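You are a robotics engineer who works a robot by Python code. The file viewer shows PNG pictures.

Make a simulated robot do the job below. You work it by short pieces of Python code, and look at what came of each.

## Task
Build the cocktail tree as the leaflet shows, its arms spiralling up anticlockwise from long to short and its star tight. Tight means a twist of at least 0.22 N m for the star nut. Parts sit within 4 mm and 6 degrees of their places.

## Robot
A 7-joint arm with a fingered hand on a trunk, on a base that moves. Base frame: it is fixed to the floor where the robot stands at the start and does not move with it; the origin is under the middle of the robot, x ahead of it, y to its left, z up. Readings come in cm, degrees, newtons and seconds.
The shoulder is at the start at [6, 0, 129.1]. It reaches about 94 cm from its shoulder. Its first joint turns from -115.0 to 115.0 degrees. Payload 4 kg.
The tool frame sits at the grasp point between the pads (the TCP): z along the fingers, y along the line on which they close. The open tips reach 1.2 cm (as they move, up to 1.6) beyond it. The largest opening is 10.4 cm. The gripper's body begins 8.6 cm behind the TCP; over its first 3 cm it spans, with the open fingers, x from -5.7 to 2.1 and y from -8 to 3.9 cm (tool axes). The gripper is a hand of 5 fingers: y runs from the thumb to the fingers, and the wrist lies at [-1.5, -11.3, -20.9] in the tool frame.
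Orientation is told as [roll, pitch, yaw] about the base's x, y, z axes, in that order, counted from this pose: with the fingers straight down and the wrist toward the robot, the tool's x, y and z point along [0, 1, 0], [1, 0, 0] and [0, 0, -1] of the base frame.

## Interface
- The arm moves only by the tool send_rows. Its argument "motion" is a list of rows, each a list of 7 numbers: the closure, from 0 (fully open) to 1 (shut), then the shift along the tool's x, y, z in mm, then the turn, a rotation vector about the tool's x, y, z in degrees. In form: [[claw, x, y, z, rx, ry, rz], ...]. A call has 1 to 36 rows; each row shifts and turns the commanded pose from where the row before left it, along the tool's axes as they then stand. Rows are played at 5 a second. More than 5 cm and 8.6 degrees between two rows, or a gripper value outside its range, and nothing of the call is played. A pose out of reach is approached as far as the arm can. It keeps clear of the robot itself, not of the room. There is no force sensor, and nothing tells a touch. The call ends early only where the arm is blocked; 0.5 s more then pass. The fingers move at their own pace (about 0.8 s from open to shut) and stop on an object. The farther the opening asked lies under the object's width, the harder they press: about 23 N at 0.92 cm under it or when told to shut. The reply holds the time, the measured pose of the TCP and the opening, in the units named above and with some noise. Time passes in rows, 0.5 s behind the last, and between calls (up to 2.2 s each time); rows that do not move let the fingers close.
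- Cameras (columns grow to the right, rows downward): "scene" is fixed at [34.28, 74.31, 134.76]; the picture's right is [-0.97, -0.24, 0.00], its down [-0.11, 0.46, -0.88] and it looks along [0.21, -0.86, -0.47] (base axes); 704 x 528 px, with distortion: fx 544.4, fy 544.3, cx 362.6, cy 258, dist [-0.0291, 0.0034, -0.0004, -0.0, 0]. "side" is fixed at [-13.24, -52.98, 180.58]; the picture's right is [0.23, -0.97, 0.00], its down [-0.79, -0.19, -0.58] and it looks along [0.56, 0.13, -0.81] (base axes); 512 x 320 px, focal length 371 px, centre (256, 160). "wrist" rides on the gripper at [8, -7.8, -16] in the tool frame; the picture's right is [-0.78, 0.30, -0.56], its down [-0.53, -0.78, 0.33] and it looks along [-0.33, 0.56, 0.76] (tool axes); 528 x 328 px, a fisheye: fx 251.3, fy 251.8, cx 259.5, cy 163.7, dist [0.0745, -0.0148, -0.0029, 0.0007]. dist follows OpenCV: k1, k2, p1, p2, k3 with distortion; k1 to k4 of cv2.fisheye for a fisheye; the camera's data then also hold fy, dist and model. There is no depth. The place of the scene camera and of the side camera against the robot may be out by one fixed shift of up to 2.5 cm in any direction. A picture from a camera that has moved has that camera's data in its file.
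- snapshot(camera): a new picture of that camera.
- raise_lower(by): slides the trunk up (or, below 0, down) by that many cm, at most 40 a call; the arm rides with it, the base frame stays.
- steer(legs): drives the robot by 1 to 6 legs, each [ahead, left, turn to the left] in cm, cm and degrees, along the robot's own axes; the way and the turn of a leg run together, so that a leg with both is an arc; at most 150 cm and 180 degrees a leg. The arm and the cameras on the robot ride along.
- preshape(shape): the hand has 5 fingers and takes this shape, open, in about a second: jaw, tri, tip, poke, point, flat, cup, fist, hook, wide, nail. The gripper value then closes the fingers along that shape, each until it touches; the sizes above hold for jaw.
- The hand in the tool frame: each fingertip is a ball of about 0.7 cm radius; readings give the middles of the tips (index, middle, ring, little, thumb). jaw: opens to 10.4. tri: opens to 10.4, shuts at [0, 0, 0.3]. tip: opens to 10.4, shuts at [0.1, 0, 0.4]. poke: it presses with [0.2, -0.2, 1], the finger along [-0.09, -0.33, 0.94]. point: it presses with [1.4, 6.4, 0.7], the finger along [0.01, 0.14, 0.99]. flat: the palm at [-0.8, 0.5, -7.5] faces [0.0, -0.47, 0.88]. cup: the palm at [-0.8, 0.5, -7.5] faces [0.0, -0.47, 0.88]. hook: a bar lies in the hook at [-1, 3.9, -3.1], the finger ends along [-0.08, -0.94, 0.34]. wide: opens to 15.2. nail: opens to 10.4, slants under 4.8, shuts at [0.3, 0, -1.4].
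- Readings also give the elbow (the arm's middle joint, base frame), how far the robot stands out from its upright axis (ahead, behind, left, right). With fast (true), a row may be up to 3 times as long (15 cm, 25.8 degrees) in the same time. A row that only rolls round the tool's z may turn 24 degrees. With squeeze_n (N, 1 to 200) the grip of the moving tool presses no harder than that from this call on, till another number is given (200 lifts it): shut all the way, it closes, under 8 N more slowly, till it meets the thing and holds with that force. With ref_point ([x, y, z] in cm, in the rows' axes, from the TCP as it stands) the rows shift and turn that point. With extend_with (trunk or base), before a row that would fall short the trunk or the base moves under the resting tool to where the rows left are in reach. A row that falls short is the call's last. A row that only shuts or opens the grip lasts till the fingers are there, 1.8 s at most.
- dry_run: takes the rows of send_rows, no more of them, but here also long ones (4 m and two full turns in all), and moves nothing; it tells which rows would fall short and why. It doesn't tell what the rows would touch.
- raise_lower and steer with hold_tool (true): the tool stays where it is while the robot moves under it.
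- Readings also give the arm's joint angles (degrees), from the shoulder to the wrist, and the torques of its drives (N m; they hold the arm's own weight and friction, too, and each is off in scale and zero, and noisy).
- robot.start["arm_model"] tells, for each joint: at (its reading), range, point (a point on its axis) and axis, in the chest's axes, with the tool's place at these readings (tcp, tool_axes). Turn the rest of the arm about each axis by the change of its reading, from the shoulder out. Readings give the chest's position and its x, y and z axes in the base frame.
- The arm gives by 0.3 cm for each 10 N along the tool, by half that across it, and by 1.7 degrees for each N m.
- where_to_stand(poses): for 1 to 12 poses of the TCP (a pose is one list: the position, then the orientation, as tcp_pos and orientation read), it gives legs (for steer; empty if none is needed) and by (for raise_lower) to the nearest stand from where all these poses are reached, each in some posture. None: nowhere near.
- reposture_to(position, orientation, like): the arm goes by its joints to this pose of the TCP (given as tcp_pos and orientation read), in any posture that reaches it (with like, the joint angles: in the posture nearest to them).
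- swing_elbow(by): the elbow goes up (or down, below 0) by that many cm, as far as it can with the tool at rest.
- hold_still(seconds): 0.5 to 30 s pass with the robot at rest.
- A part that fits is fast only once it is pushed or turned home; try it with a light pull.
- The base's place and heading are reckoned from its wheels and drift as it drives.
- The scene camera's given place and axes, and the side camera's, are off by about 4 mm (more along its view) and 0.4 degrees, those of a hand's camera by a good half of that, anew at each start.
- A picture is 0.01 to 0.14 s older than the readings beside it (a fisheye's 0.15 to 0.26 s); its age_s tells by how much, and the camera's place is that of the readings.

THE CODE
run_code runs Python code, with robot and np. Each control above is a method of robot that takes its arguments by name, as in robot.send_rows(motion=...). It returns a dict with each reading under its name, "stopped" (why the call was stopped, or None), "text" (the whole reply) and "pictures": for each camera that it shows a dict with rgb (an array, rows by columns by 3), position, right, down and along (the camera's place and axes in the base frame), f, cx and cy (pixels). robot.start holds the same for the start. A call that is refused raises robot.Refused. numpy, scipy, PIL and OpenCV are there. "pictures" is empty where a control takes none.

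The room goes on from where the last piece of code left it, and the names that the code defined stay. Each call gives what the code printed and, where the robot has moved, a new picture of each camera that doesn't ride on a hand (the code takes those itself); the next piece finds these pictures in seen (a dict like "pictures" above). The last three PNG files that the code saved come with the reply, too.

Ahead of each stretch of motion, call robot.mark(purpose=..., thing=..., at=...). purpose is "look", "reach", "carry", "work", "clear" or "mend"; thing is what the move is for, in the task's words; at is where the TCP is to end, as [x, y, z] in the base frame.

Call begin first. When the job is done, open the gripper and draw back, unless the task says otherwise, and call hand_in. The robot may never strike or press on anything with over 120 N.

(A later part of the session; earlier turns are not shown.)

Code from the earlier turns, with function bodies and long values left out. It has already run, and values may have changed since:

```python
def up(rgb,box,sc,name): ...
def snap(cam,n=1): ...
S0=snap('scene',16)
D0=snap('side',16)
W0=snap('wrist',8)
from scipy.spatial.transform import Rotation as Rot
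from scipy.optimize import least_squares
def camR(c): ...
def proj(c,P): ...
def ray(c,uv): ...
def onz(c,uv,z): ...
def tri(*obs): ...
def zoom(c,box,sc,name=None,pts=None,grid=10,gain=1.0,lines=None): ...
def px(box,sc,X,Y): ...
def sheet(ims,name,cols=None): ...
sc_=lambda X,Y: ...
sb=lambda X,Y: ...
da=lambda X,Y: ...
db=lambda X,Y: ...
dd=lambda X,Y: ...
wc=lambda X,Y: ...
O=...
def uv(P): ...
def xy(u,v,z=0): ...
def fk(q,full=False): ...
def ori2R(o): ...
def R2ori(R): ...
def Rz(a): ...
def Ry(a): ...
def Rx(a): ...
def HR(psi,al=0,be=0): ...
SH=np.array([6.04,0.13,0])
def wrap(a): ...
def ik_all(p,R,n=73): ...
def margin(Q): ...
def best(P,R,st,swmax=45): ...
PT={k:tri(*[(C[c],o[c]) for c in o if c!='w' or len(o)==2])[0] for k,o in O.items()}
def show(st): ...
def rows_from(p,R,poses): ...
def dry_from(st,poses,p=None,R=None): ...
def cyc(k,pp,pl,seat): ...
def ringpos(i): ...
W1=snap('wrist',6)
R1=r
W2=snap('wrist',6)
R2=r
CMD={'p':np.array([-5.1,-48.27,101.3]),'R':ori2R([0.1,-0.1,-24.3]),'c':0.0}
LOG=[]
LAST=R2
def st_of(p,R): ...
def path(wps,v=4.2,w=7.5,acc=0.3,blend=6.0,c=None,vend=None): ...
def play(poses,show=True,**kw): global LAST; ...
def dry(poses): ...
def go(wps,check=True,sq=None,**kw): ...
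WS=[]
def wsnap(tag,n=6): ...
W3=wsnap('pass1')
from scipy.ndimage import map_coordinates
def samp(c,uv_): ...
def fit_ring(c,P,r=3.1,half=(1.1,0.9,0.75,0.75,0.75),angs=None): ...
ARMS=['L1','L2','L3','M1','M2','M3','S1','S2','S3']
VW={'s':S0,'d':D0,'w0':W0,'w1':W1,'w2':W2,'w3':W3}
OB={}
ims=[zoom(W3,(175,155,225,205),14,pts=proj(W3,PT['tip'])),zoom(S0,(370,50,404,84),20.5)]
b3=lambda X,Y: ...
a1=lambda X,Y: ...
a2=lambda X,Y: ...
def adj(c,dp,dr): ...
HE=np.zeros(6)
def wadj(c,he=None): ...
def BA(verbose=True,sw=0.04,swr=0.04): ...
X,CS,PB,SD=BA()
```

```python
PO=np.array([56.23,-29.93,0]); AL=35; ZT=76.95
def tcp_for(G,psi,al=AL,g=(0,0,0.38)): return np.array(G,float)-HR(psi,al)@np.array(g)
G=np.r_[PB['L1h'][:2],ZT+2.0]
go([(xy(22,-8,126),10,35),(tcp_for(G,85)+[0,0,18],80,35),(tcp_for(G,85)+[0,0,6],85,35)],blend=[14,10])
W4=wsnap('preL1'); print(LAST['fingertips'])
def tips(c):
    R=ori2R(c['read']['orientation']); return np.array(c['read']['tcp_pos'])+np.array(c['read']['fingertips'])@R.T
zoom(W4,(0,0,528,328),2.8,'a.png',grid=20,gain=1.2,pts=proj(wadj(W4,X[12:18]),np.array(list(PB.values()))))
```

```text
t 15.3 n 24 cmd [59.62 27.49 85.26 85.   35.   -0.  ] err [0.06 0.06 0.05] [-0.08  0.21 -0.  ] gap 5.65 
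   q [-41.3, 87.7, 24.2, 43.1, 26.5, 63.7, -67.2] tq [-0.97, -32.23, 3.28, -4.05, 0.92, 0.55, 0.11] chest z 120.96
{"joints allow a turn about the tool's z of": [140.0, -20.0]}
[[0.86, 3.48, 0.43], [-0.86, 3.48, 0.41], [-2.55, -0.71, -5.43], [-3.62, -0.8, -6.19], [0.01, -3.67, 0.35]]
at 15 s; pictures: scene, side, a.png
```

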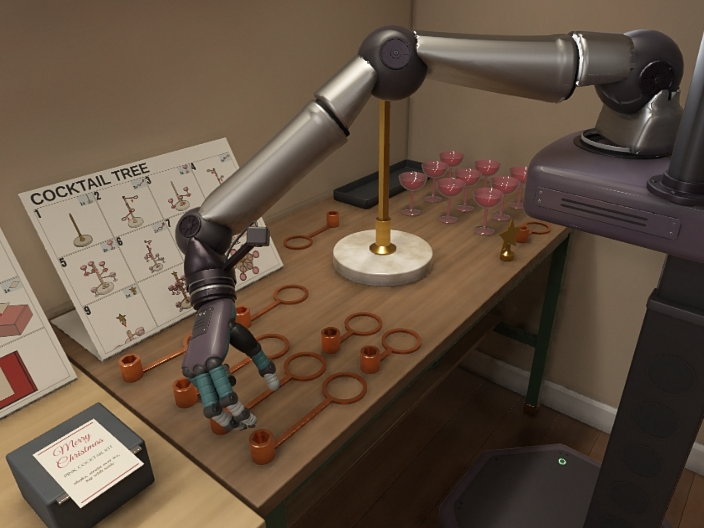

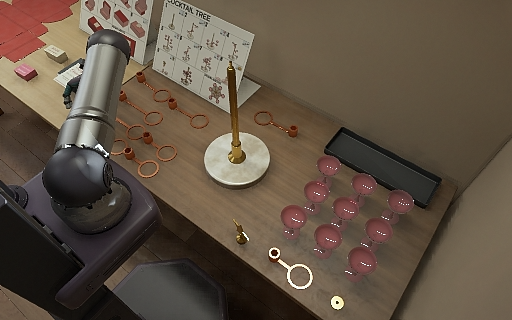

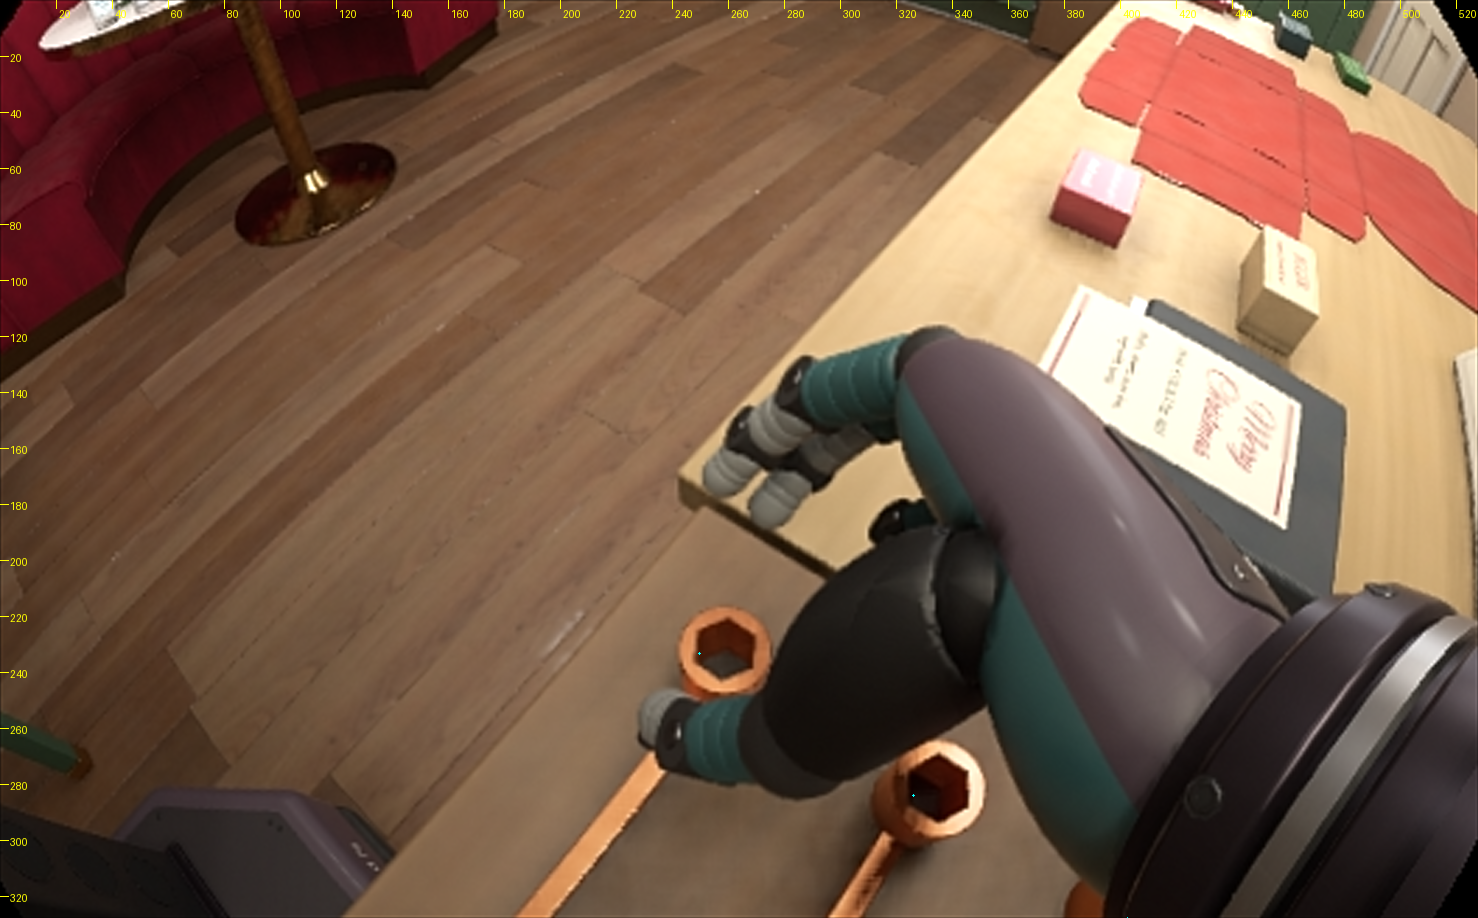

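```python
def hexpts(a,yaw,n=7,m=0.7):
    """a: half across flats; yaw: direction of a flat's normal"""
    P=[];N=[]
    for k in range(6):
        t=np.radians(yaw+60*k); nn=np.array([np.cos(t),np.sin(t),0]); tt=np.array([-np.sin(t),np.cos(t),0])
        for s in np.linspace(-m,m,n): P.append(a*nn+s*a/np.sqrt(3)*tt); N.append(nn)
    return np.array(P),np.array(N)
def hexline(a,yaw): t=np.radians(yaw+30+60*np.arange(7)); return a/np.cos(np.pi/6)*np.stack([np.cos(t),np.sin(t),0*t],1)
def circ(r,n=48): t=np.linspace(0,2*np.pi,n+1); return r*np.stack([np.cos(t),np.sin(t),0*t],1)
def edge_off(c,P,N,h,sign=1,mode='lum',n=41):
    t=np.linspace(-h,h,n); U=proj(c,(P[:,None,:]+N[:,None,:]*t[None,:,None]).reshape(-1,3)).reshape(len(P),n,2); I=samp(c,U)
    if mode=='lum': g=sign*np.gradient(I.mean(2),axis=1)
    else: g=np.linalg.norm(np.gradient(I,axis=1),axis=2)
    w=np.maximum(g-0.55*g.max(1,keepdims=True),0); j=g.argmax(1)
    for i in range(len(P)):
        a=j[i]
        while a>0 and w[i,a]>0: a-=1
        b=j[i]
        while b<n-1 and w[i,b]>0: b+=1
        w[i,:a]=0; w[i,b+1:]=0
    return (w*t).sum(1)/(w.sum(1)+1e-9), g.max(1)/(t[1]-t[0])
def fit_hex(c,P,yaw,a=1.0,hs=(0.4,0.3,0.22,0.22,0.22),Rw=np.eye(3)):
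    P=np.array(P,float)
    for h in hs:
        Q,N=hexpts(a,yaw); off,g=edge_off(c,P+Q@Rw.T,N@Rw.T,h); ok=g>0.2*np.median(g)
        A=np.column_stack([N[:,0],N[:,1],np.ones(len(N)),N[:,1]*Q[:,0]-N[:,0]*Q[:,1]])
        s=least_squares(lambda x:(A@x-off)[ok],np.zeros(4),loss='cauchy',f_scale=0.02)
        P+=Rw@np.r_[s.x[:2],0]; a+=s.x[2]; yaw+=np.degrees(s.x[3])
    return P,yaw,a,np.median(abs(s.fun))
c=wadj(W4,X[12:18]); L=[]
for k,q in (('L1h',(725,650)),('L2h',(939,790))):
    P=onz(c,px((0,0),2.8,*q),80.39)
    bst=min((fit_hex(c,P,y) for y in (-114,-99,-84,-69)),key=lambda r:r[3]); print(k,bst, bst[0]-PB[k])
    OB[('w4',k)]=proj(c,bst[0])[0]; L+=[proj(c,bst[0]+hexline(bst[2],bst[1])),proj(c,bst[0]+circ(1.6))]
tp=tips(W4); S4=snap('scene',6)
cs=adj(S4,X[0:3]+X[18:21],X[3:6])
zoom(c,(215,150,365,310),8,'a.png',lines=L,pts=proj(c,tp))
zoom(cs,(190,350,300,470),10,'b.png',pts=proj(cs,tp),gain=1.4)
```

```text
L1h (array([60.2 , 27.87, 80.39]), np.float64(-53.54695569199816), np.float64(0.9893740502316692), np.float64(0.00958001551146428)) [ 0.8   0.36 -0.  ]
L2h (array([67.85, 24.52, 80.39]), np.float64(-53.384474592744645), np.float64(0.9955876552683409), np.float64(0.01113415843210657)) [ 0.78  0.36 -0.  ]
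at 15 s; pictures: a.png, b.png
```

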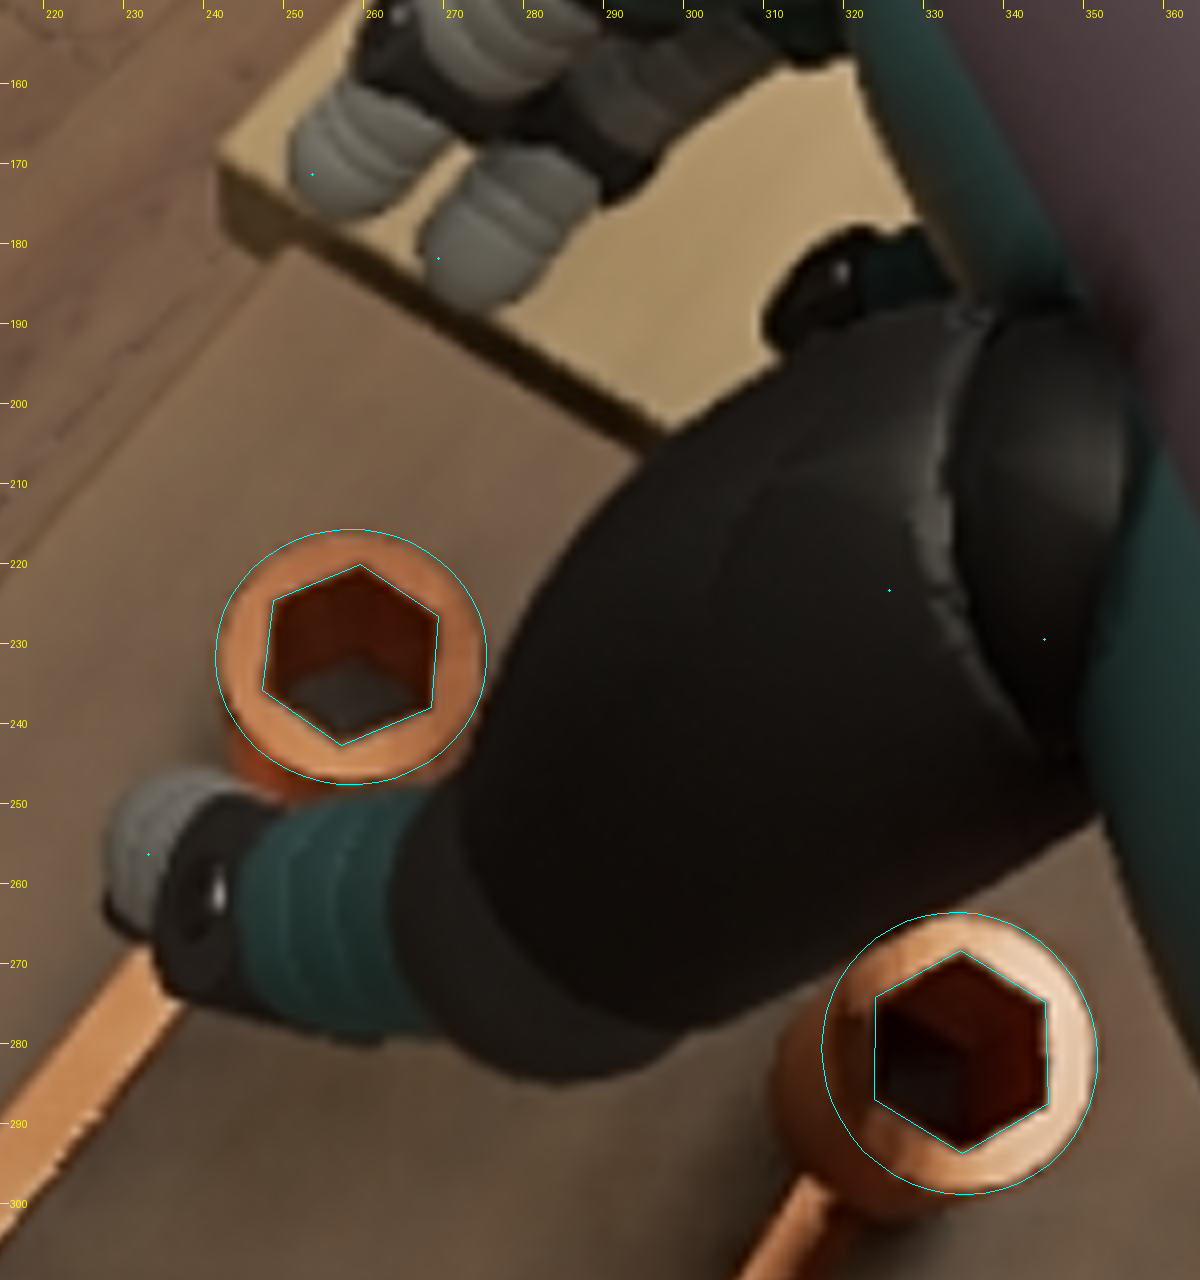

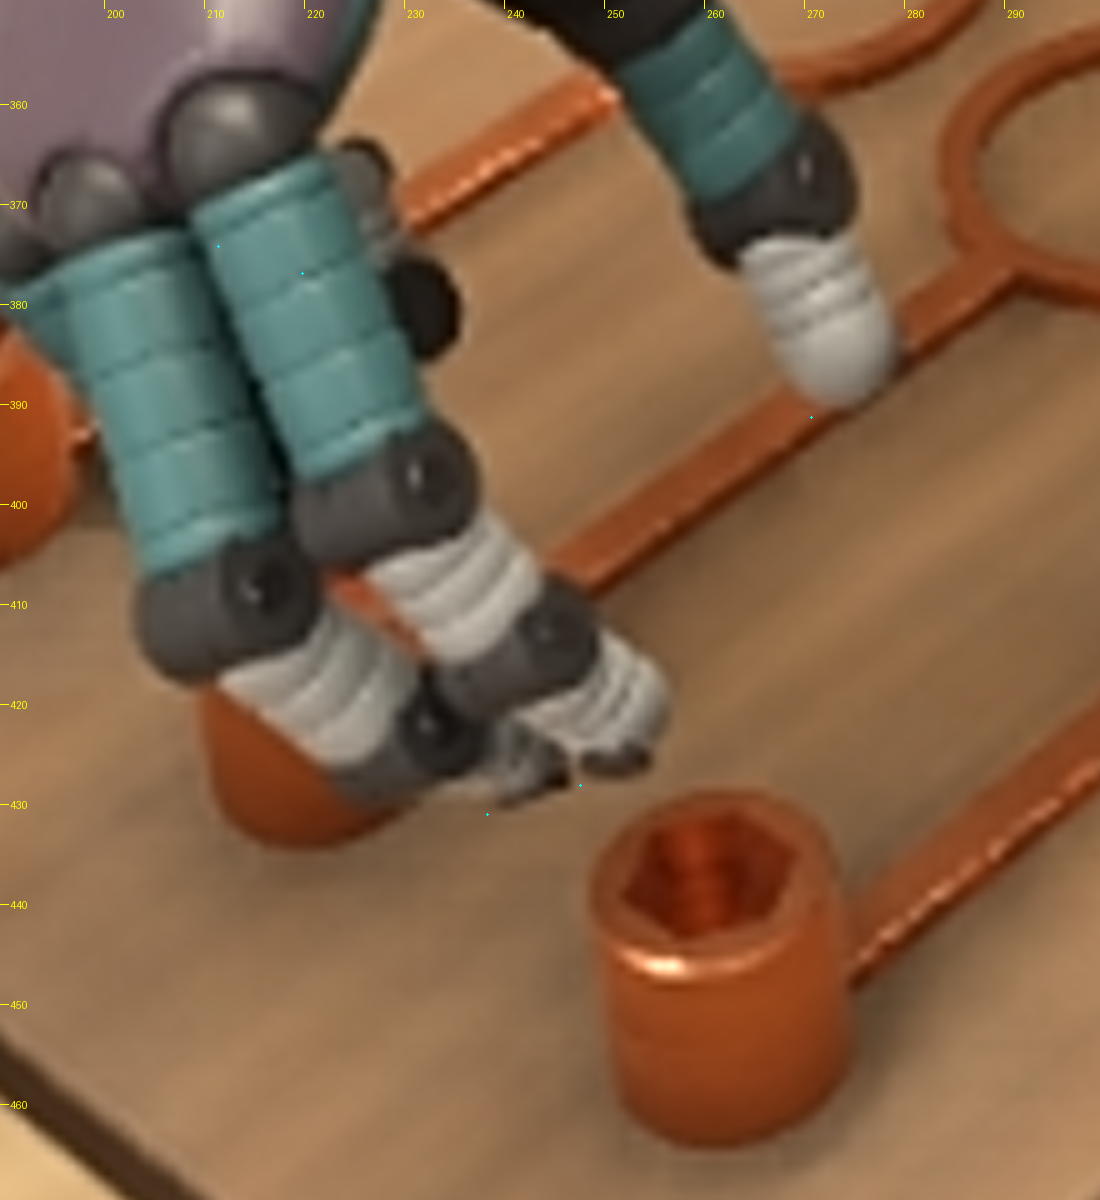

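```python
W0['read']={k:v for k,v in robot.start.items() if k!='pictures'}; W1['read']={k:v for k,v in R1.items() if k!='pictures'}; W2['read']={k:v for k,v in R2.items() if k!='pictures'}
VW['w4']=W4
def mount_given():
    Ps=[];Rs=[]
    for c in [W0,W1,W2]+WS:
        R=ori2R(c['read']['orientation']); Ps.append(R.T@(c['position']-c['read']['tcp_pos'])); Rs.append(R.T@camR(c).T)
    return np.mean(Ps,0),Rot.from_matrix(Rs).mean().as_matrix(),np.std(Ps,0)
MG=mount_given(); print(MG)
def toolpose(c):
    R1_=ori2R(c['read']['orientation']); R2_=camR(c).T@MG[1].T; R=Rot.from_matrix([R1_,R2_]).mean().as_matrix()
    return (np.array(c['read']['tcp_pos'])+c['position']-R2_@MG[0])/2,R
def camat(c,p,R,he=None):
    he=HE if he is None else he
    c2=dict(c); c2['position']=p+R@(MG[0]+he[:3]); M=R@Rot.from_rotvec(np.radians(he[3:])).as_matrix()@MG[1]
    c2['right'],c2['down'],c2['along']=M.T; c2['tp']=p; c2['tR']=R; return c2
def wadj(c,he=None): return camat(c,*toolpose(c),he)
FT=[] # (camera name, view name, tool point, pixel, sigma)
ft=np.array(W4['read']['fingertips']); q=lambda X,Y:px((215,150),8,X,Y); q2=lambda X,Y:px((190,350),10,X,Y)
FT+=[('w4','w4',ft[0],q(347,160),.8),('w4','w4',ft[1],q(474,252),.8),('w4','w4',ft[4],q(172,838),.8),('s','w4',ft[4],q2(840,352),.6),('s','w4',ft[0],q2(617,712),.8)]
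def BA(verbose=True,sw=0.07,swr=0.07):
    names=sorted({k for _,k in OB}); wv=[n for n in VW if n[0]=='w']; TP={n:toolpose(VW[n]) for n in wv}
    ix={k:i for i,k in enumerate(names)}
    def cams(x):
        cs={'s':adj(S0,x[0:3]+x[18:21],x[3:6]),'d':adj(D0,x[6:9]+x[18:21],x[9:12])}
        for j,n in enumerate(wv): cs[n]=camat(VW[n],TP[n][0]+x[23+6*j:26+6*j],Rot.from_rotvec(np.radians(x[26+6*j:29+6*j])).as_matrix()@TP[n][1],x[12:18])
        return cs
    o=23+6*len(wv); byc={n:[k for (m,k) in OB if m==n] for n in VW}
    def f(x,det=False):
        cs=cams(x); P=x[o:].reshape(-1,3); res=[]; dd_={}
        for n,ks in byc.items():
            if not ks: continue
            e=proj(cs[n],P[[ix[k] for k in ks]])-np.array([OB[(n,k)] for k in ks]); sg=np.array([0.6 if k[0] in 'gf' or k in('cone','collar','startip') else 0.3 for k in ks])
            res.append((e/sg[:,None]).ravel()); dd_[n]=dict(zip(ks,e))
        dd_['ft']={}
        for i,(cn,vn,pt,u,sg) in enumerate(FT):
            e=proj(cs[cn],cs[vn]['tp']+cs[vn]['tR']@pt)[0]-u; res.append(e/sg); dd_['ft'][i]=e
        res+= [x[0:3]/.4,x[3:6]/.4,x[6:9]/.4,x[9:12]/.4,x[12:15]/.23,x[15:18]/.25,x[18:21]/1.5]
        for j,n in enumerate(wv): res+=[x[23+6*j:29+6*j]/(np.array([.5,.5,.07,.07,.07,.4]) if n=='w0' else np.array([sw]*3+[swr]*3))]
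        res.append(np.array([P[ix[k+'r']][2]-x[21] for k in ARMS]+[P[ix[k+'h']][2]-x[22] for k in ARMS])/0.02)
        res.append(np.r_[P[ix['tip']][:2]-P[ix['cone']][:2],P[ix['tip']][:2]-P[ix['collar']][:2]]/0.02)
        if det: return dd_
        return np.concatenate(res)
    x0=np.r_[np.zeros(21),77.3,80.6,np.zeros(6*len(wv)),np.array([PT[k] for k in names]).ravel()]
    s=least_squares(f,x0,loss='soft_l1'); x=s.x; cov=np.linalg.inv(s.jac.T@s.jac); sd=np.sqrt(np.diag(cov))
    if verbose:
        print('cost',s.cost,len(s.fun)); print('scene',x[:6],'side',x[6:12],'shift',x[18:21],'\nHE',x[12:18],sd[12:18],'z',x[21:23],sd[21:23])
        for j,n in enumerate(wv): print(n,x[23+6*j:29+6*j])
        for n,d in f(x,True).items(): print(n,'rms %.2f'%np.sqrt(np.mean(np.array(list(d.values()))**2)),{k:e.round(1).tolist() for k,e in d.items() if abs(e).max()>0.7})
    return x,cams(x),{k:x[o:].reshape(-1,3)[i] for k,i in ix.items()},{k:sd[o:].reshape(-1,3)[i] for k,i in ix.items()}
X,CS,PB,SD=BA(); HE=X[12:18]
for k in ('L1h','L2h','tip','S3h','cap'): print(k,PB[k],SD[k])
for k in ARMS:
    d=PB[k+'r']-PB[k+'h']; print(k,np.hypot(*d[:2]).round(2),np.degrees(np.arctan2(d[1],d[0])).round(1))
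```

```text
(array([  8.17,  -7.76, -15.93]), array([[-0.78, -0.53, -0.33],
       [ 0.3 , -0.78,  0.56],
       [-0.56,  0.33,  0.76]]), array([0.1 , 0.11, 0.05]))
cost 52.98005412129918 285
scene [-0.54  0.32 -0.06 -0.33 -0.28  0.74] side [ 0.45 -0.27 -0.01 -0.22 -0.36  0.45] shift [-0.32  0.4  -1.31] 
HE [-0.14  0.02  0.37 -0.16 -0.21 -0.14] [0.09 0.07 0.1  0.09 0.12 0.14] z [76.26 79.51] [0.11 0.11]
w0 [ 0.48 -0.12  0.03  0.02 -0.02  0.4 ]
w1 [-0.03  0.09 -0.03  0.04  0.03  0.03]
w2 [-0.02 -0.01 -0.02 -0.01  0.02 -0.  ]
w3 [ 0.11 -0.03  0.02 -0.09 -0.   -0.07]
w4 [-0.02 -0.02  0.   -0.    0.01 -0.  ]
s rms 0.16 {}
d rms 0.24 {}
w0 rms 0.28 {'collar': [-0.8, 0.6]}
w1 rms 0.30 {'S3r': [-0.5, 0.7]}
w2 rms 0.34 {'S3r': [0.5, -0.8]}
w3 rms 0.28 {}
w4 rms 0.13 {}
ft rms 0.81 {1: [0.2, -0.8], 2: [1.8, 1.3], 3: [0.7, 0.4]}
L1h [59.84 28.03 79.51] [0.08 0.09 0.11]
L2h [67.63 24.62 79.51] [0.1  0.09 0.11]
tip [ 56.66 -29.81 119.18] [0.11 0.09 0.12]
S3h [ 26.8  -48.9   79.51] [0.12 0.11 0.11]
cap [ 18.3  -67.98  77.07] [0.14 0.16 0.16]
L1 16.82 -113.8
L2 16.87 -113.7
L3 16.92 -113.5
M1 12.85 -119.9
M2 12.93 -111.2
M3 12.97 67.3
S1 8.87 -114.0
S2 8.85 -113.9
S3 9.03 -114.5
at 15 s; pictures: none, as the robot has not moved
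```

```python
ZT=76.03; PO=np.r_[PB['tip'][:2],0]
G=np.r_[PB['L1h'][:2],ZT+2.0]; T=tcp_for(G,85)-[0.05,0.05,0]
go([(T+[0,0,3],85,35),(T,85,35)],v=2.5,blend=2)
def grip(c,sq=None,n=1,show=True):
    return play([(CMD['p'],CMD['R'],c)]*n,show=show,**({'squeeze_n':sq} if sq else {}))
W5=wsnap('atL1'); c=wadj(W5)
f=fit_hex(c,PB['L1h'],-113.7); print(f, 'tool',c['tp'], 'G',c['tp']+c['tR']@[0,0,.38])
S5=snap('scene',4)
sheet([zoom(c,(205,140,315,280),6,lines=[proj(c,f[0]+hexline(f[2],f[1]))]),zoom(S5,(220,385,297,483),8.5,gain=1.4)],'a.png')
```

```text
t 17.0 n 6 cmd [60.01 27.96 78.34 85.   35.   -0.  ] err [0.61 0.33 1.33] [ 2.48 -0.32 -0.2 ] gap 5.88 
   q [-43.9, 99.7, 25.3, 27.7, 26.6, 67.4, -69.4] tq [-4.84, -9.13, -3.15, -0.45, -4.0, -3.14, -0.11] chest z 121.13
{"joints allow a turn about the tool's z of": [120.0, 0.0]}
(array([60.26, 28.22, 79.51]), np.float64(-88.40610871670916), np.float64(0.8510739045342491), np.float64(0.06393665395081147)) tool [60.7  28.4  79.63] G [60.49 28.43 79.32]
at 18 s; pictures: scene, side, a.png
```

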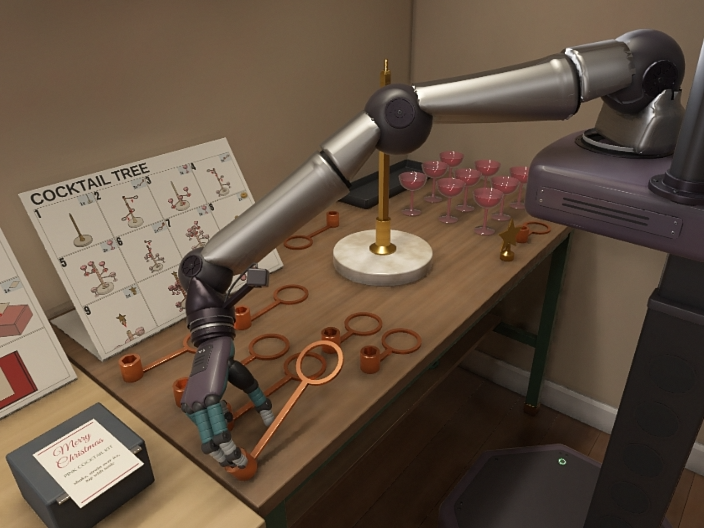

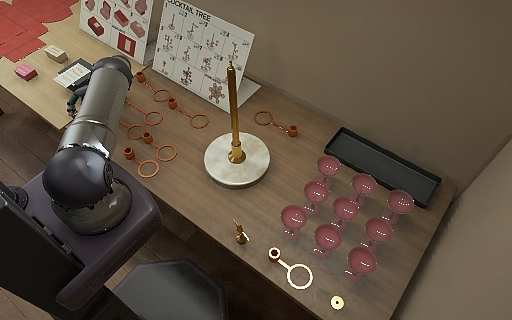

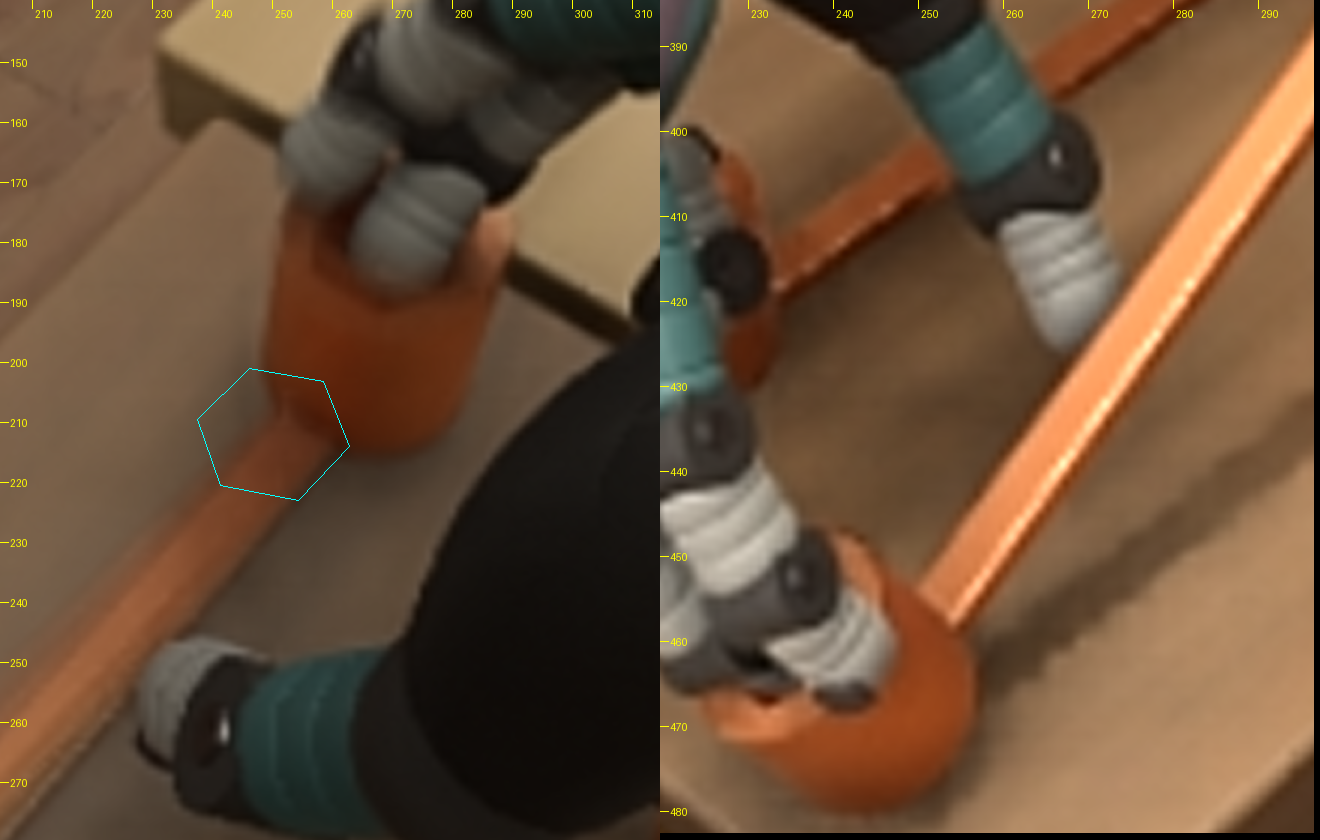

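```python
W6=wsnap('tipped',3); S6=snap('scene',3); D6=snap('side',3)
def wrench(r,r0):
    ch=np.array(r['chest axes']).T; p,R,js,ax=fk(np.array(r['joint angles']),True)
    J=np.array([np.r_[ch@np.cross(a,(p-j)/100),ch@a] for a,j in zip(ax,js)])
    dt=np.array(r['joint torques'])-np.array(r0['joint torques']); w=np.linalg.lstsq(J,-dt,rcond=None)[0]
    return w,J@w+dt
w,res=wrench(W5['read'],W4['read']); print(w,res); F,M=w[:3],w[3:]; print('line of action through (tool frame)',CMD['R'].T@(np.cross(F,M)/(F@F)*100),'dir',CMD['R'].T@F/np.linalg.norm(F))
print(W5['read']['fingertips'],W5['read']['text'][-400:])
c=wadj(W6); zoom(c,(0,0,528,328),2.8,'a.png',grid=20,gain=1.3,pts=proj(c,np.array(list(PB.values()))))
def fx(c,n): c2=dict(c); c2.update({k:CS[n][k] for k in('position','right','down','along')}); return c2
zoom(fx(S6,'s'),(150,320,370,500),6,'b.png',gain=1.4,pts=proj(CS['s'],np.array(list(PB.values()))))
```

```text
[-45.12 -30.28  61.85   1.07 -10.79  -8.89] [ 0.11  0.05  0.47 -0.   -0.53 -0.05  0.12]
line of action through (tool frame) [ -7.23  -3.72 -14.41] dir [ 0.85 -0.41 -0.32]
[[0.91, 4.05, 0.35], [-0.52, 3.38, 0.3], [-2.55, -0.71, -5.43], [-3.62, -0.8, -6.19], [0.01, -3.67, 0.35]] nt torques: [-4.84, -9.13, -3.15, -0.45, -4.0, -3.14, -0.11]
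elbow: [48.44, -0.62, 115.33]
joints allow a turn about the tool's z of: [120.0, 0.0]
trunk travel left (down, up): [-79.1, 19.9]
robot x, y, heading: [10.76, -9.86, -24.3]
stands out: [52.4, 27.6, 62.7, 27.6]
chest position: [10.39, -9.94, 121.13]
chest axes: [[0.9115, -0.4112, -0.0005], [0.4112, 0.9115, 0.0003], [0.0003, -0.0005, 1.0]]
at 18 s; pictures: a.png, b.png
```

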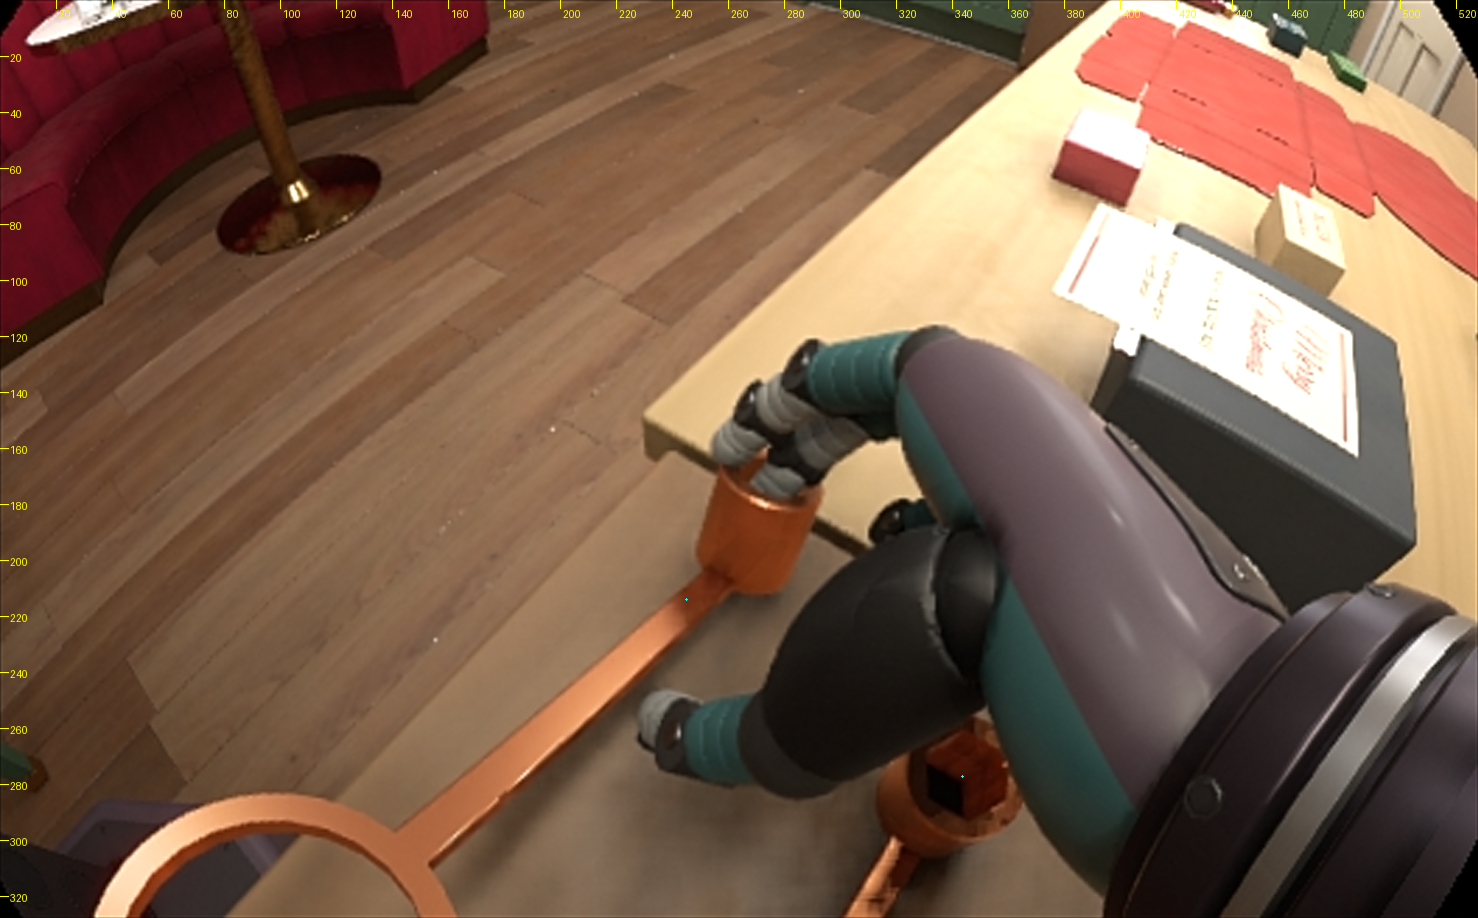

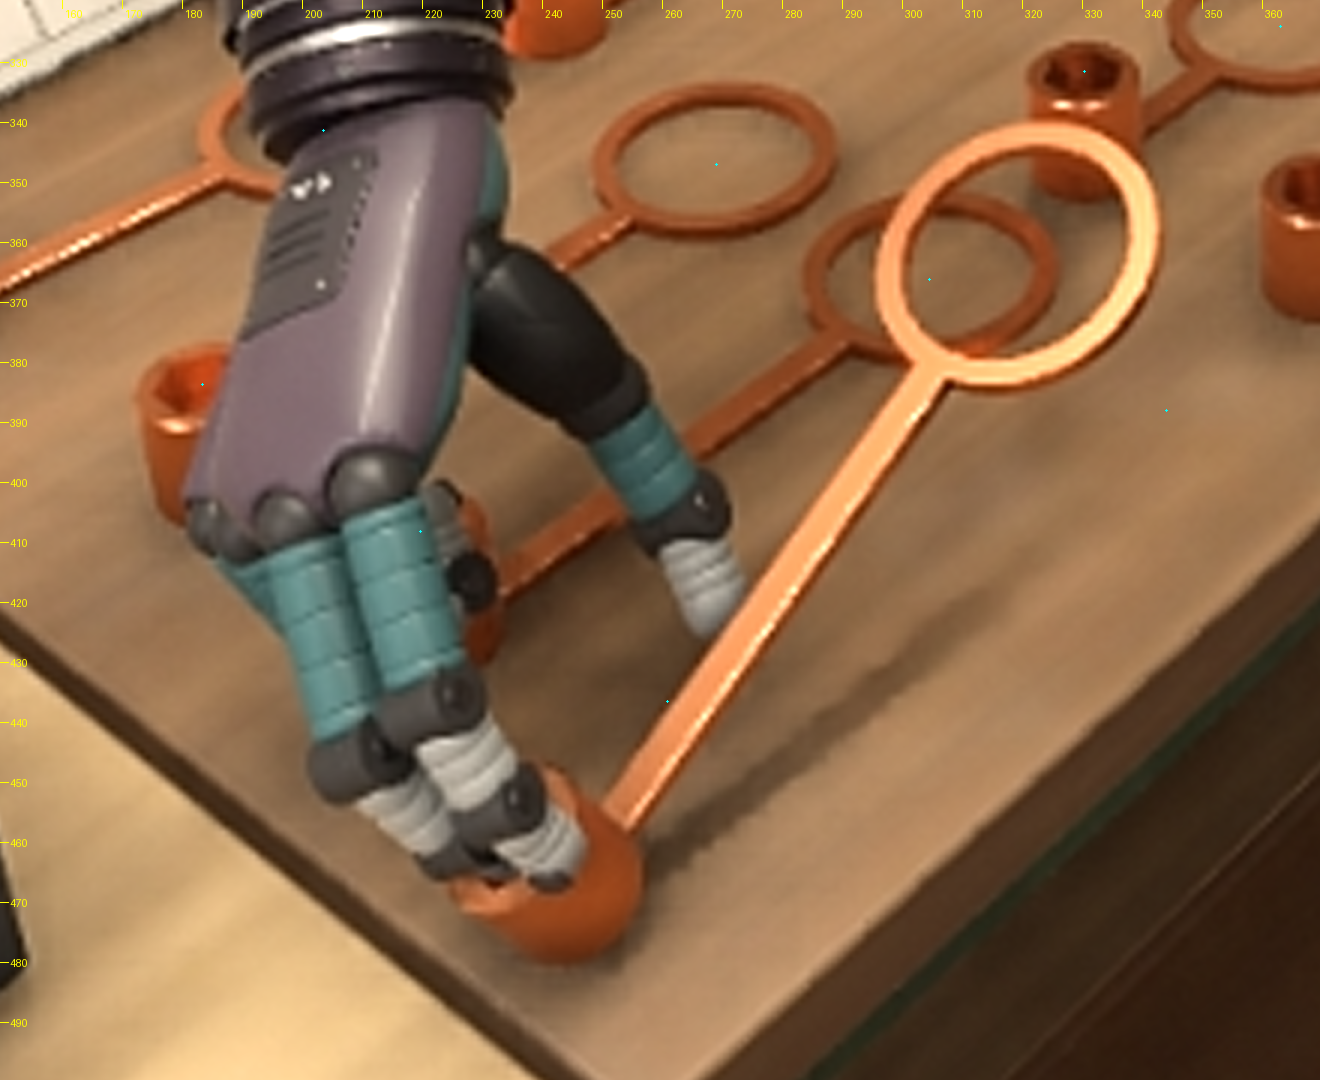

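```python
c=wadj(W6); s=fx(S6,'s'); q=lambda X,Y:px((150,320),6,X,Y); w_=lambda X,Y:px((0,0),2.8,X,Y)
J,e=tri((s,q(617,812)),(c,w_(715,577))); print(J,e)
K,e=tri((s,q(930,368)),(c,w_(412,848))); print(K,e, (K-J),np.linalg.norm(K-J))
print(c['tp'], W6['position'],W5['position'])
print(tri((s,q(543,855)),(c,w_(738,443))), tri((s,q(712,603)),(c,w_(662,714))), tips(W5))
p0,R0=fk(np.array(W4['read']['joint angles'])); 
ps=[(np.array([59.62,27.49,85.26]),HR(85,35))]
CMDs=dict(CMD); CMD.update(p=ps[0][0],R=ps[0][1]); pp=path([(T+[0,0,3],85,35),(T,85,35)],v=2.5,blend=2); print(np.array(rows_from(CMD['p'],CMD['R'],pp))); CMD.update(CMDs)
```

```text
[60.33 29.81 77.86] [array([ 0.6, -0. ]), array([ 0.8, -0.2])]
[56.51 19.88 82.94] [array([ 0.2, -0.1]), array([ 0.4, -0.1])] [-3.82 -9.93  5.08] 11.792573621885808
[60.64 28.45 79.7 ] [62.35 19.81 97.08] [62.44 19.74 96.94]
(array([60.22, 33.17, 80.2 ]), [array([0.2, 0. ]), array([ 0.3, -0.1])]) (array([60.07, 24.87, 79.4 ]), [array([ 0.7, -0.1]), array([ 1.4, -0.3])]) [[60.04 32.4  80.08]
 [61.18 31.65 79.27]
 [65.72 26.98 82.63]
 [67.02 26.77 82.64]
 [60.08 24.67 79.23]]
[[  0.45  -3.14   0.62   3.74  -0.    -0.    -0.  ]
 [  0.45  -7.62   1.51   9.08   0.     0.     0.  ]
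 [  0.45 -11.91   1.99  14.64   0.     0.     0.  ]
 [  0.45 -10.94   0.85  14.61   0.     0.    -0.  ]
 [  0.45  -6.48   0.05   9.19   0.     0.     0.  ]
 [  0.45  -2.42   0.     3.45   0.     0.     0.  ]]
at 18 s; pictures: none, as the robot has not moved
```

```python
robot.mark(purpose='mend',thing='first long arm',at=[60.3,28.0,84.0])
p=CMD['p'].copy(); R=CMD['R']
ps=[(p+np.array([dx,dy,dz]),R,0.45) for dx,dy,dz in [(0,0,.5),(0,0,1.1),(0,-.1,1.6),(-.05,-.3,2.0),(-.1,-.5,2.5),(-.1,-.6,3.2),(-.1,-.6,4.2),(-.1,-.6,5.4)]]
play(ps)
FR=[snap('wrist',1) for i in range(6)]; print([f['age_s'] for f in FR],[f['position'] for f in FR])
W7=wsnap('lifted',4); print(LAST['fingertips'])
for f in FR:
    f['read']=W7['read']; c=wadj(f); print(fit_hex(c,PB['L2h'],-113.5)[0]-PB['L2h'])
c=wadj(W7); zoom(c,(0,0,528,328),2.8,'a.png',grid=20,gain=1.2,pts=proj(c,np.array(list(PB.values()))))
```

```text
t 19.7 n 8 cmd [59.91 27.36 83.74 85.   35.   -0.  ] err [0.22 0.13 0.02] [-0.1   0.01  0.  ] gap 5.78 
   q [-41.6, 90.6, 24.7, 39.6, 25.6, 64.5, -67.3] tq [-1.95, -32.35, 3.24, -4.37, 0.99, 0.57, 0.11] chest z 121.16
{"joints allow a turn about the tool's z of": [130.0, -20.0]}
[0.238, 0.238, 0.238, 0.238, 0.238, 0.238] [array([ 62.1 ,  19.57, 101.48]), array([ 62.1 ,  19.57, 101.48]), array([ 62.1 ,  19.57, 101.48]), array([ 62.1 ,  19.57, 101.48]), array([ 62.1 ,  19.57, 101.48]), array([ 62.1 ,  19.57, 101.48])]
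[[0.87, 3.49, 0.35], [-0.97, 3.66, 0.41], [-2.55, -0.71, -5.43], [-3.62, -0.8, -6.19], [0.01, -3.67, 0.35]]
[0.19 0.14 0.  ]
[0.19 0.14 0.  ]
[0.19 0.15 0.  ]
[0.19 0.15 0.  ]
[0.19 0.15 0.  ]
[0.19 0.14 0.  ]
at 20 s; pictures: scene, side, a.png
```

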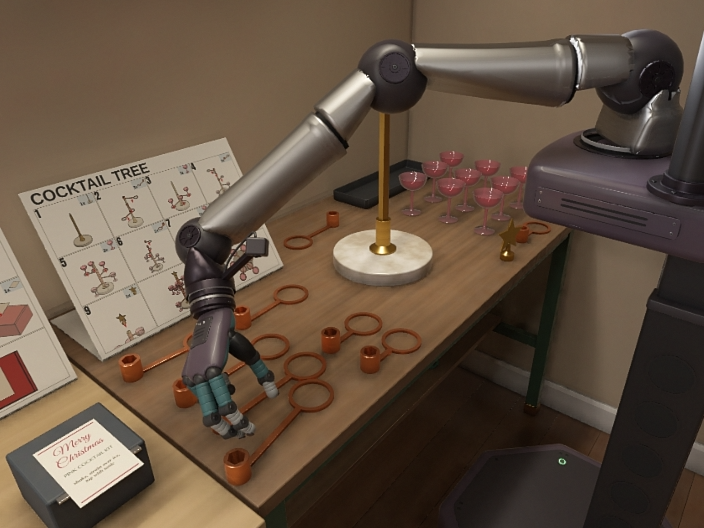

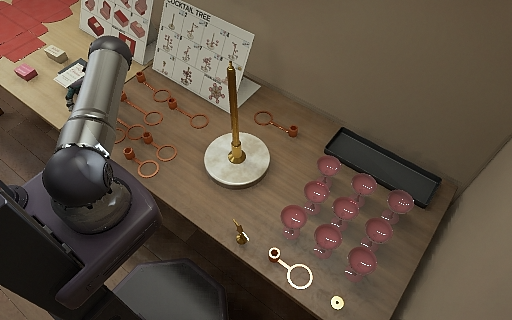

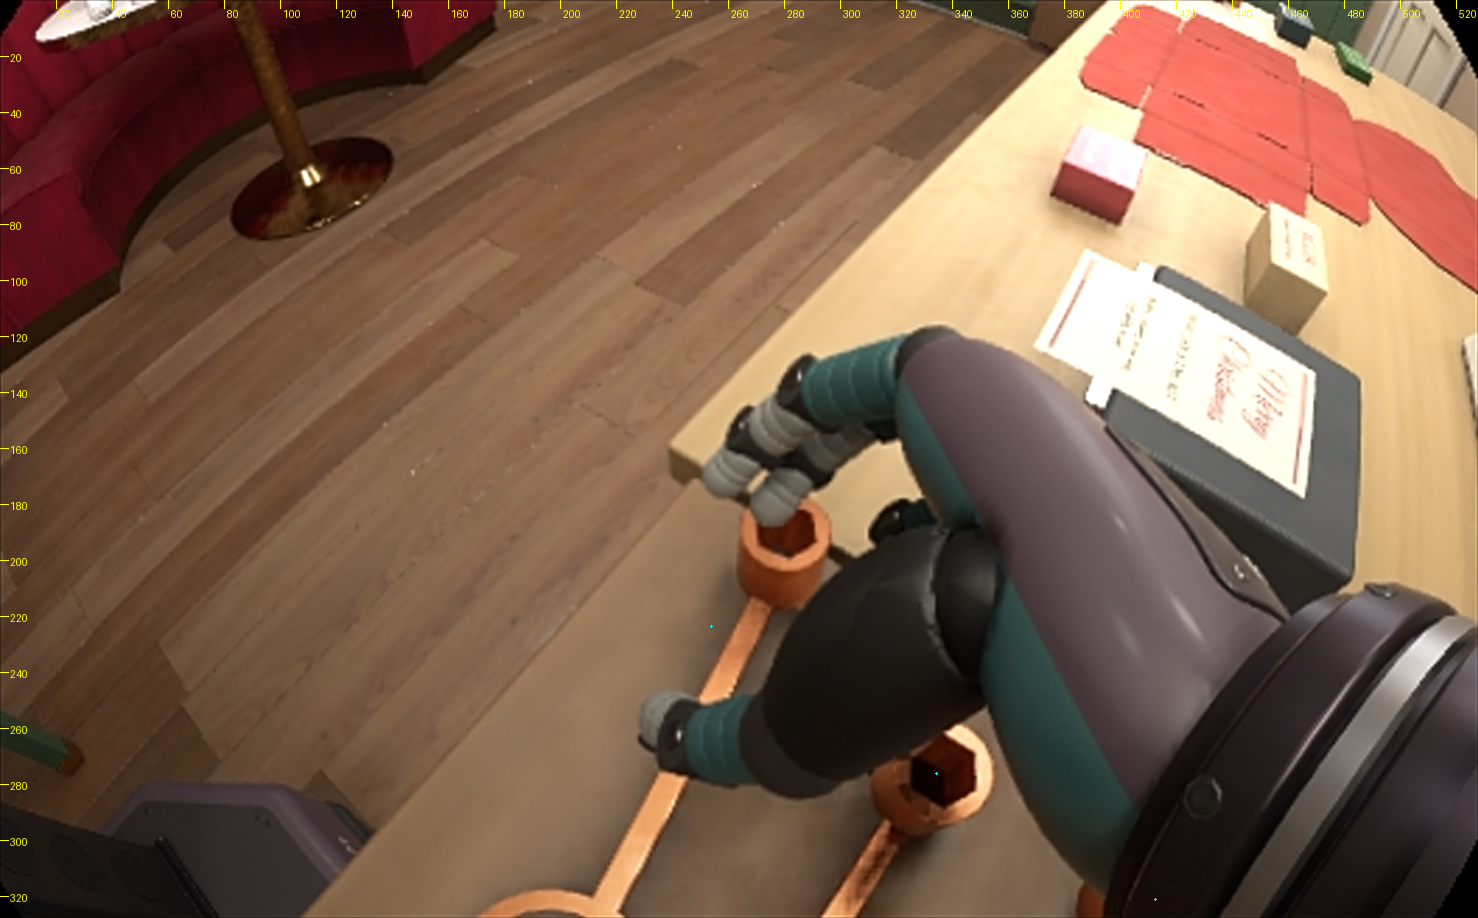

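```python
S7=fx(snap('scene',6),'s'); D7=fx(snap('side',6),'d')
def wcmd(c,he=None,off=(0.08,0.05,0.03)):
    return camat(c,c['cp']+np.array(off),c['cR'],he)
c=wcmd(W7); print('L2 by cmd pose',fit_hex(c,PB['L2h'],-113.5)[0]-PB['L2h'])
P=onz(c,px((0,0),2.8,786,530),79.5); f=min((fit_hex(c,P,y) for y in (-114,-99,-84,-69)),key=lambda r:r[3]); print(f)
P=onz(S7,[237,455],79.5); f2=min((fit_hex(S7,P,y) for y in (-114,-99,-84,-69)),key=lambda r:r[3]); print(f2)
rg=fit_ring(S7,onz(S7,[311,395],76.26)); print(rg); d=rg[0]-f[0]; print(np.hypot(*d[:2]),np.degrees(np.arctan2(d[1],d[0])))
print('L2 ring',fit_ring(S7,PB['L2r'])[0]-PB['L2r'])
zoom(S7,(200,330,380,500),7,'a.png',gain=1.3,lines=[proj(S7,f[0]+hexline(1,f[1]))])
def swivel(q):
    p,R,js,ax=fk(np.array(q),True); w=js[5]-SH; a=w/np.linalg.norm(w); u=np.array([0,0,1.])-a*a[2]; u/=np.linalg.norm(u); sd=np.cross(a,u); e=js[3]-SH
    return np.degrees(np.arctan2(e@sd,e@u))
for l in LOG: print(round(swivel(l['r']['joint angles']),1),l['r']['joint angles'])
# pole cross profiles
for n,c in (('s',CS['s']),('d',CS['d']),('w3',CS['w3']),('w0',CS['w0'])):
    dv=c['position']-PO; az=np.arctan2(dv[1],dv[0]); tv=np.array([-np.sin(az),np.cos(az),0]); t=np.arange(-1.6,1.61,0.1)
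    for z0,z1 in ((89,93),(98,104),(110,115)):
        U=np.array([proj(c,PO+[0,0,z]+t[:,None]*tv) for z in np.linspace(z0,z1,30)])
        if U[...,1].min()<0: continue
        I=samp(c,U).mean(0); print(n,round(np.degrees(az),1),z0,' '.join('%3d'%v for v in I[:,0]))
```

```text
L2 by cmd pose [-0.   0.1  0. ]
(array([61.36, 32.15, 79.5 ]), np.float64(-105.34169040845691), np.float64(1.039626371400259), np.float64(0.00932301987185954))
(array([61.49, 31.97, 79.5 ]), np.float64(-105.61202107513017), np.float64(1.0202915222727764), np.float64(0.01272555725925702))
(array([57.46, 15.64, 76.26]), np.float64(3.1471629522924305), np.float64(0.02693673960195828), np.int64(53))
16.969167700205542 -103.28720230398439
L2 ring [-0.05  0.13  0.  ]
-0.4 [34.0, 2.6, -5.5, 108.8, 53.6, 66.0, -48.6]
25.4 [-41.3, 87.7, 24.2, 43.1, 26.5, 63.7, -67.2]
27.0 [-43.9, 99.7, 25.3, 27.7, 26.6, 67.4, -69.4]
26.1 [-41.6, 90.6, 24.7, 39.6, 25.6, 64.5, -67.3]
s 102.5 89  48  49  51  62  77  99 124 134 135 135 135 136 137 132 109  88  85  83  83  83  83  82  81  79  78  79  76  73  73  72  71  71  71
s 102.5 98  90  91  93  96 106 119 129 136 139 139 140 141 138 132 115  89  74  71  70  71  70  70  69  68  69  74  78  83  84  83  82  81  80
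s 102.5 110  97  98  98 100 103 105 108 110 111 112 113 114 115 110 102  88  75  72  71  70  70  70  69  68  72  80  88  95  96  95  95  94  94
d -161.7 89 178 181 188 193 186 167 148 133 124 114 112 115 120 123 125 127 129 129 127 123 117 113 109 104 100 101 128 159 188 190 184 179 176
d -161.7 98 143 148 152 151 136 109  84  72  72  76  79  83  86  88  89  90  92  94  93  89  84  81  79  78  79  85  97 108 117 120 118 114 111
d -161.7 110 154 158 161 155 127  91  70  61  57  55  56  59  61  61  61  61  61  60  60  59  58  57  54  48  46  67 116 166 187 183 174 170 167
w3 -164.6 89 189 190 191 191 187 177 164 152 143 137 135 135 136 138 141 143 143 143 142 142 143 145 146 147 146 144 145 150 157 165 171 174 175
w3 -164.6 98 176 177 179 181 179 171 158 146 135 123 114 112 112 114 117 120 123 126 126 125 123 119 118 117 117 117 121 132 151 167 176 177 175
w3 -164.6 110 119 121 124 127 126 116 103  95  90  83  80  80  80  81  83  85  87  88  89  89  88  85  83  83  84  84  85  92 104 114 117 117 116
w0 -176.6 89 128 127 126 125 123 120 117 114 112 111 110 108 106 104 103 103 102 102 102 101 101 100  99  97  96  96  98 102 108 113 116 116 115
at 20 s; pictures: a.png
```

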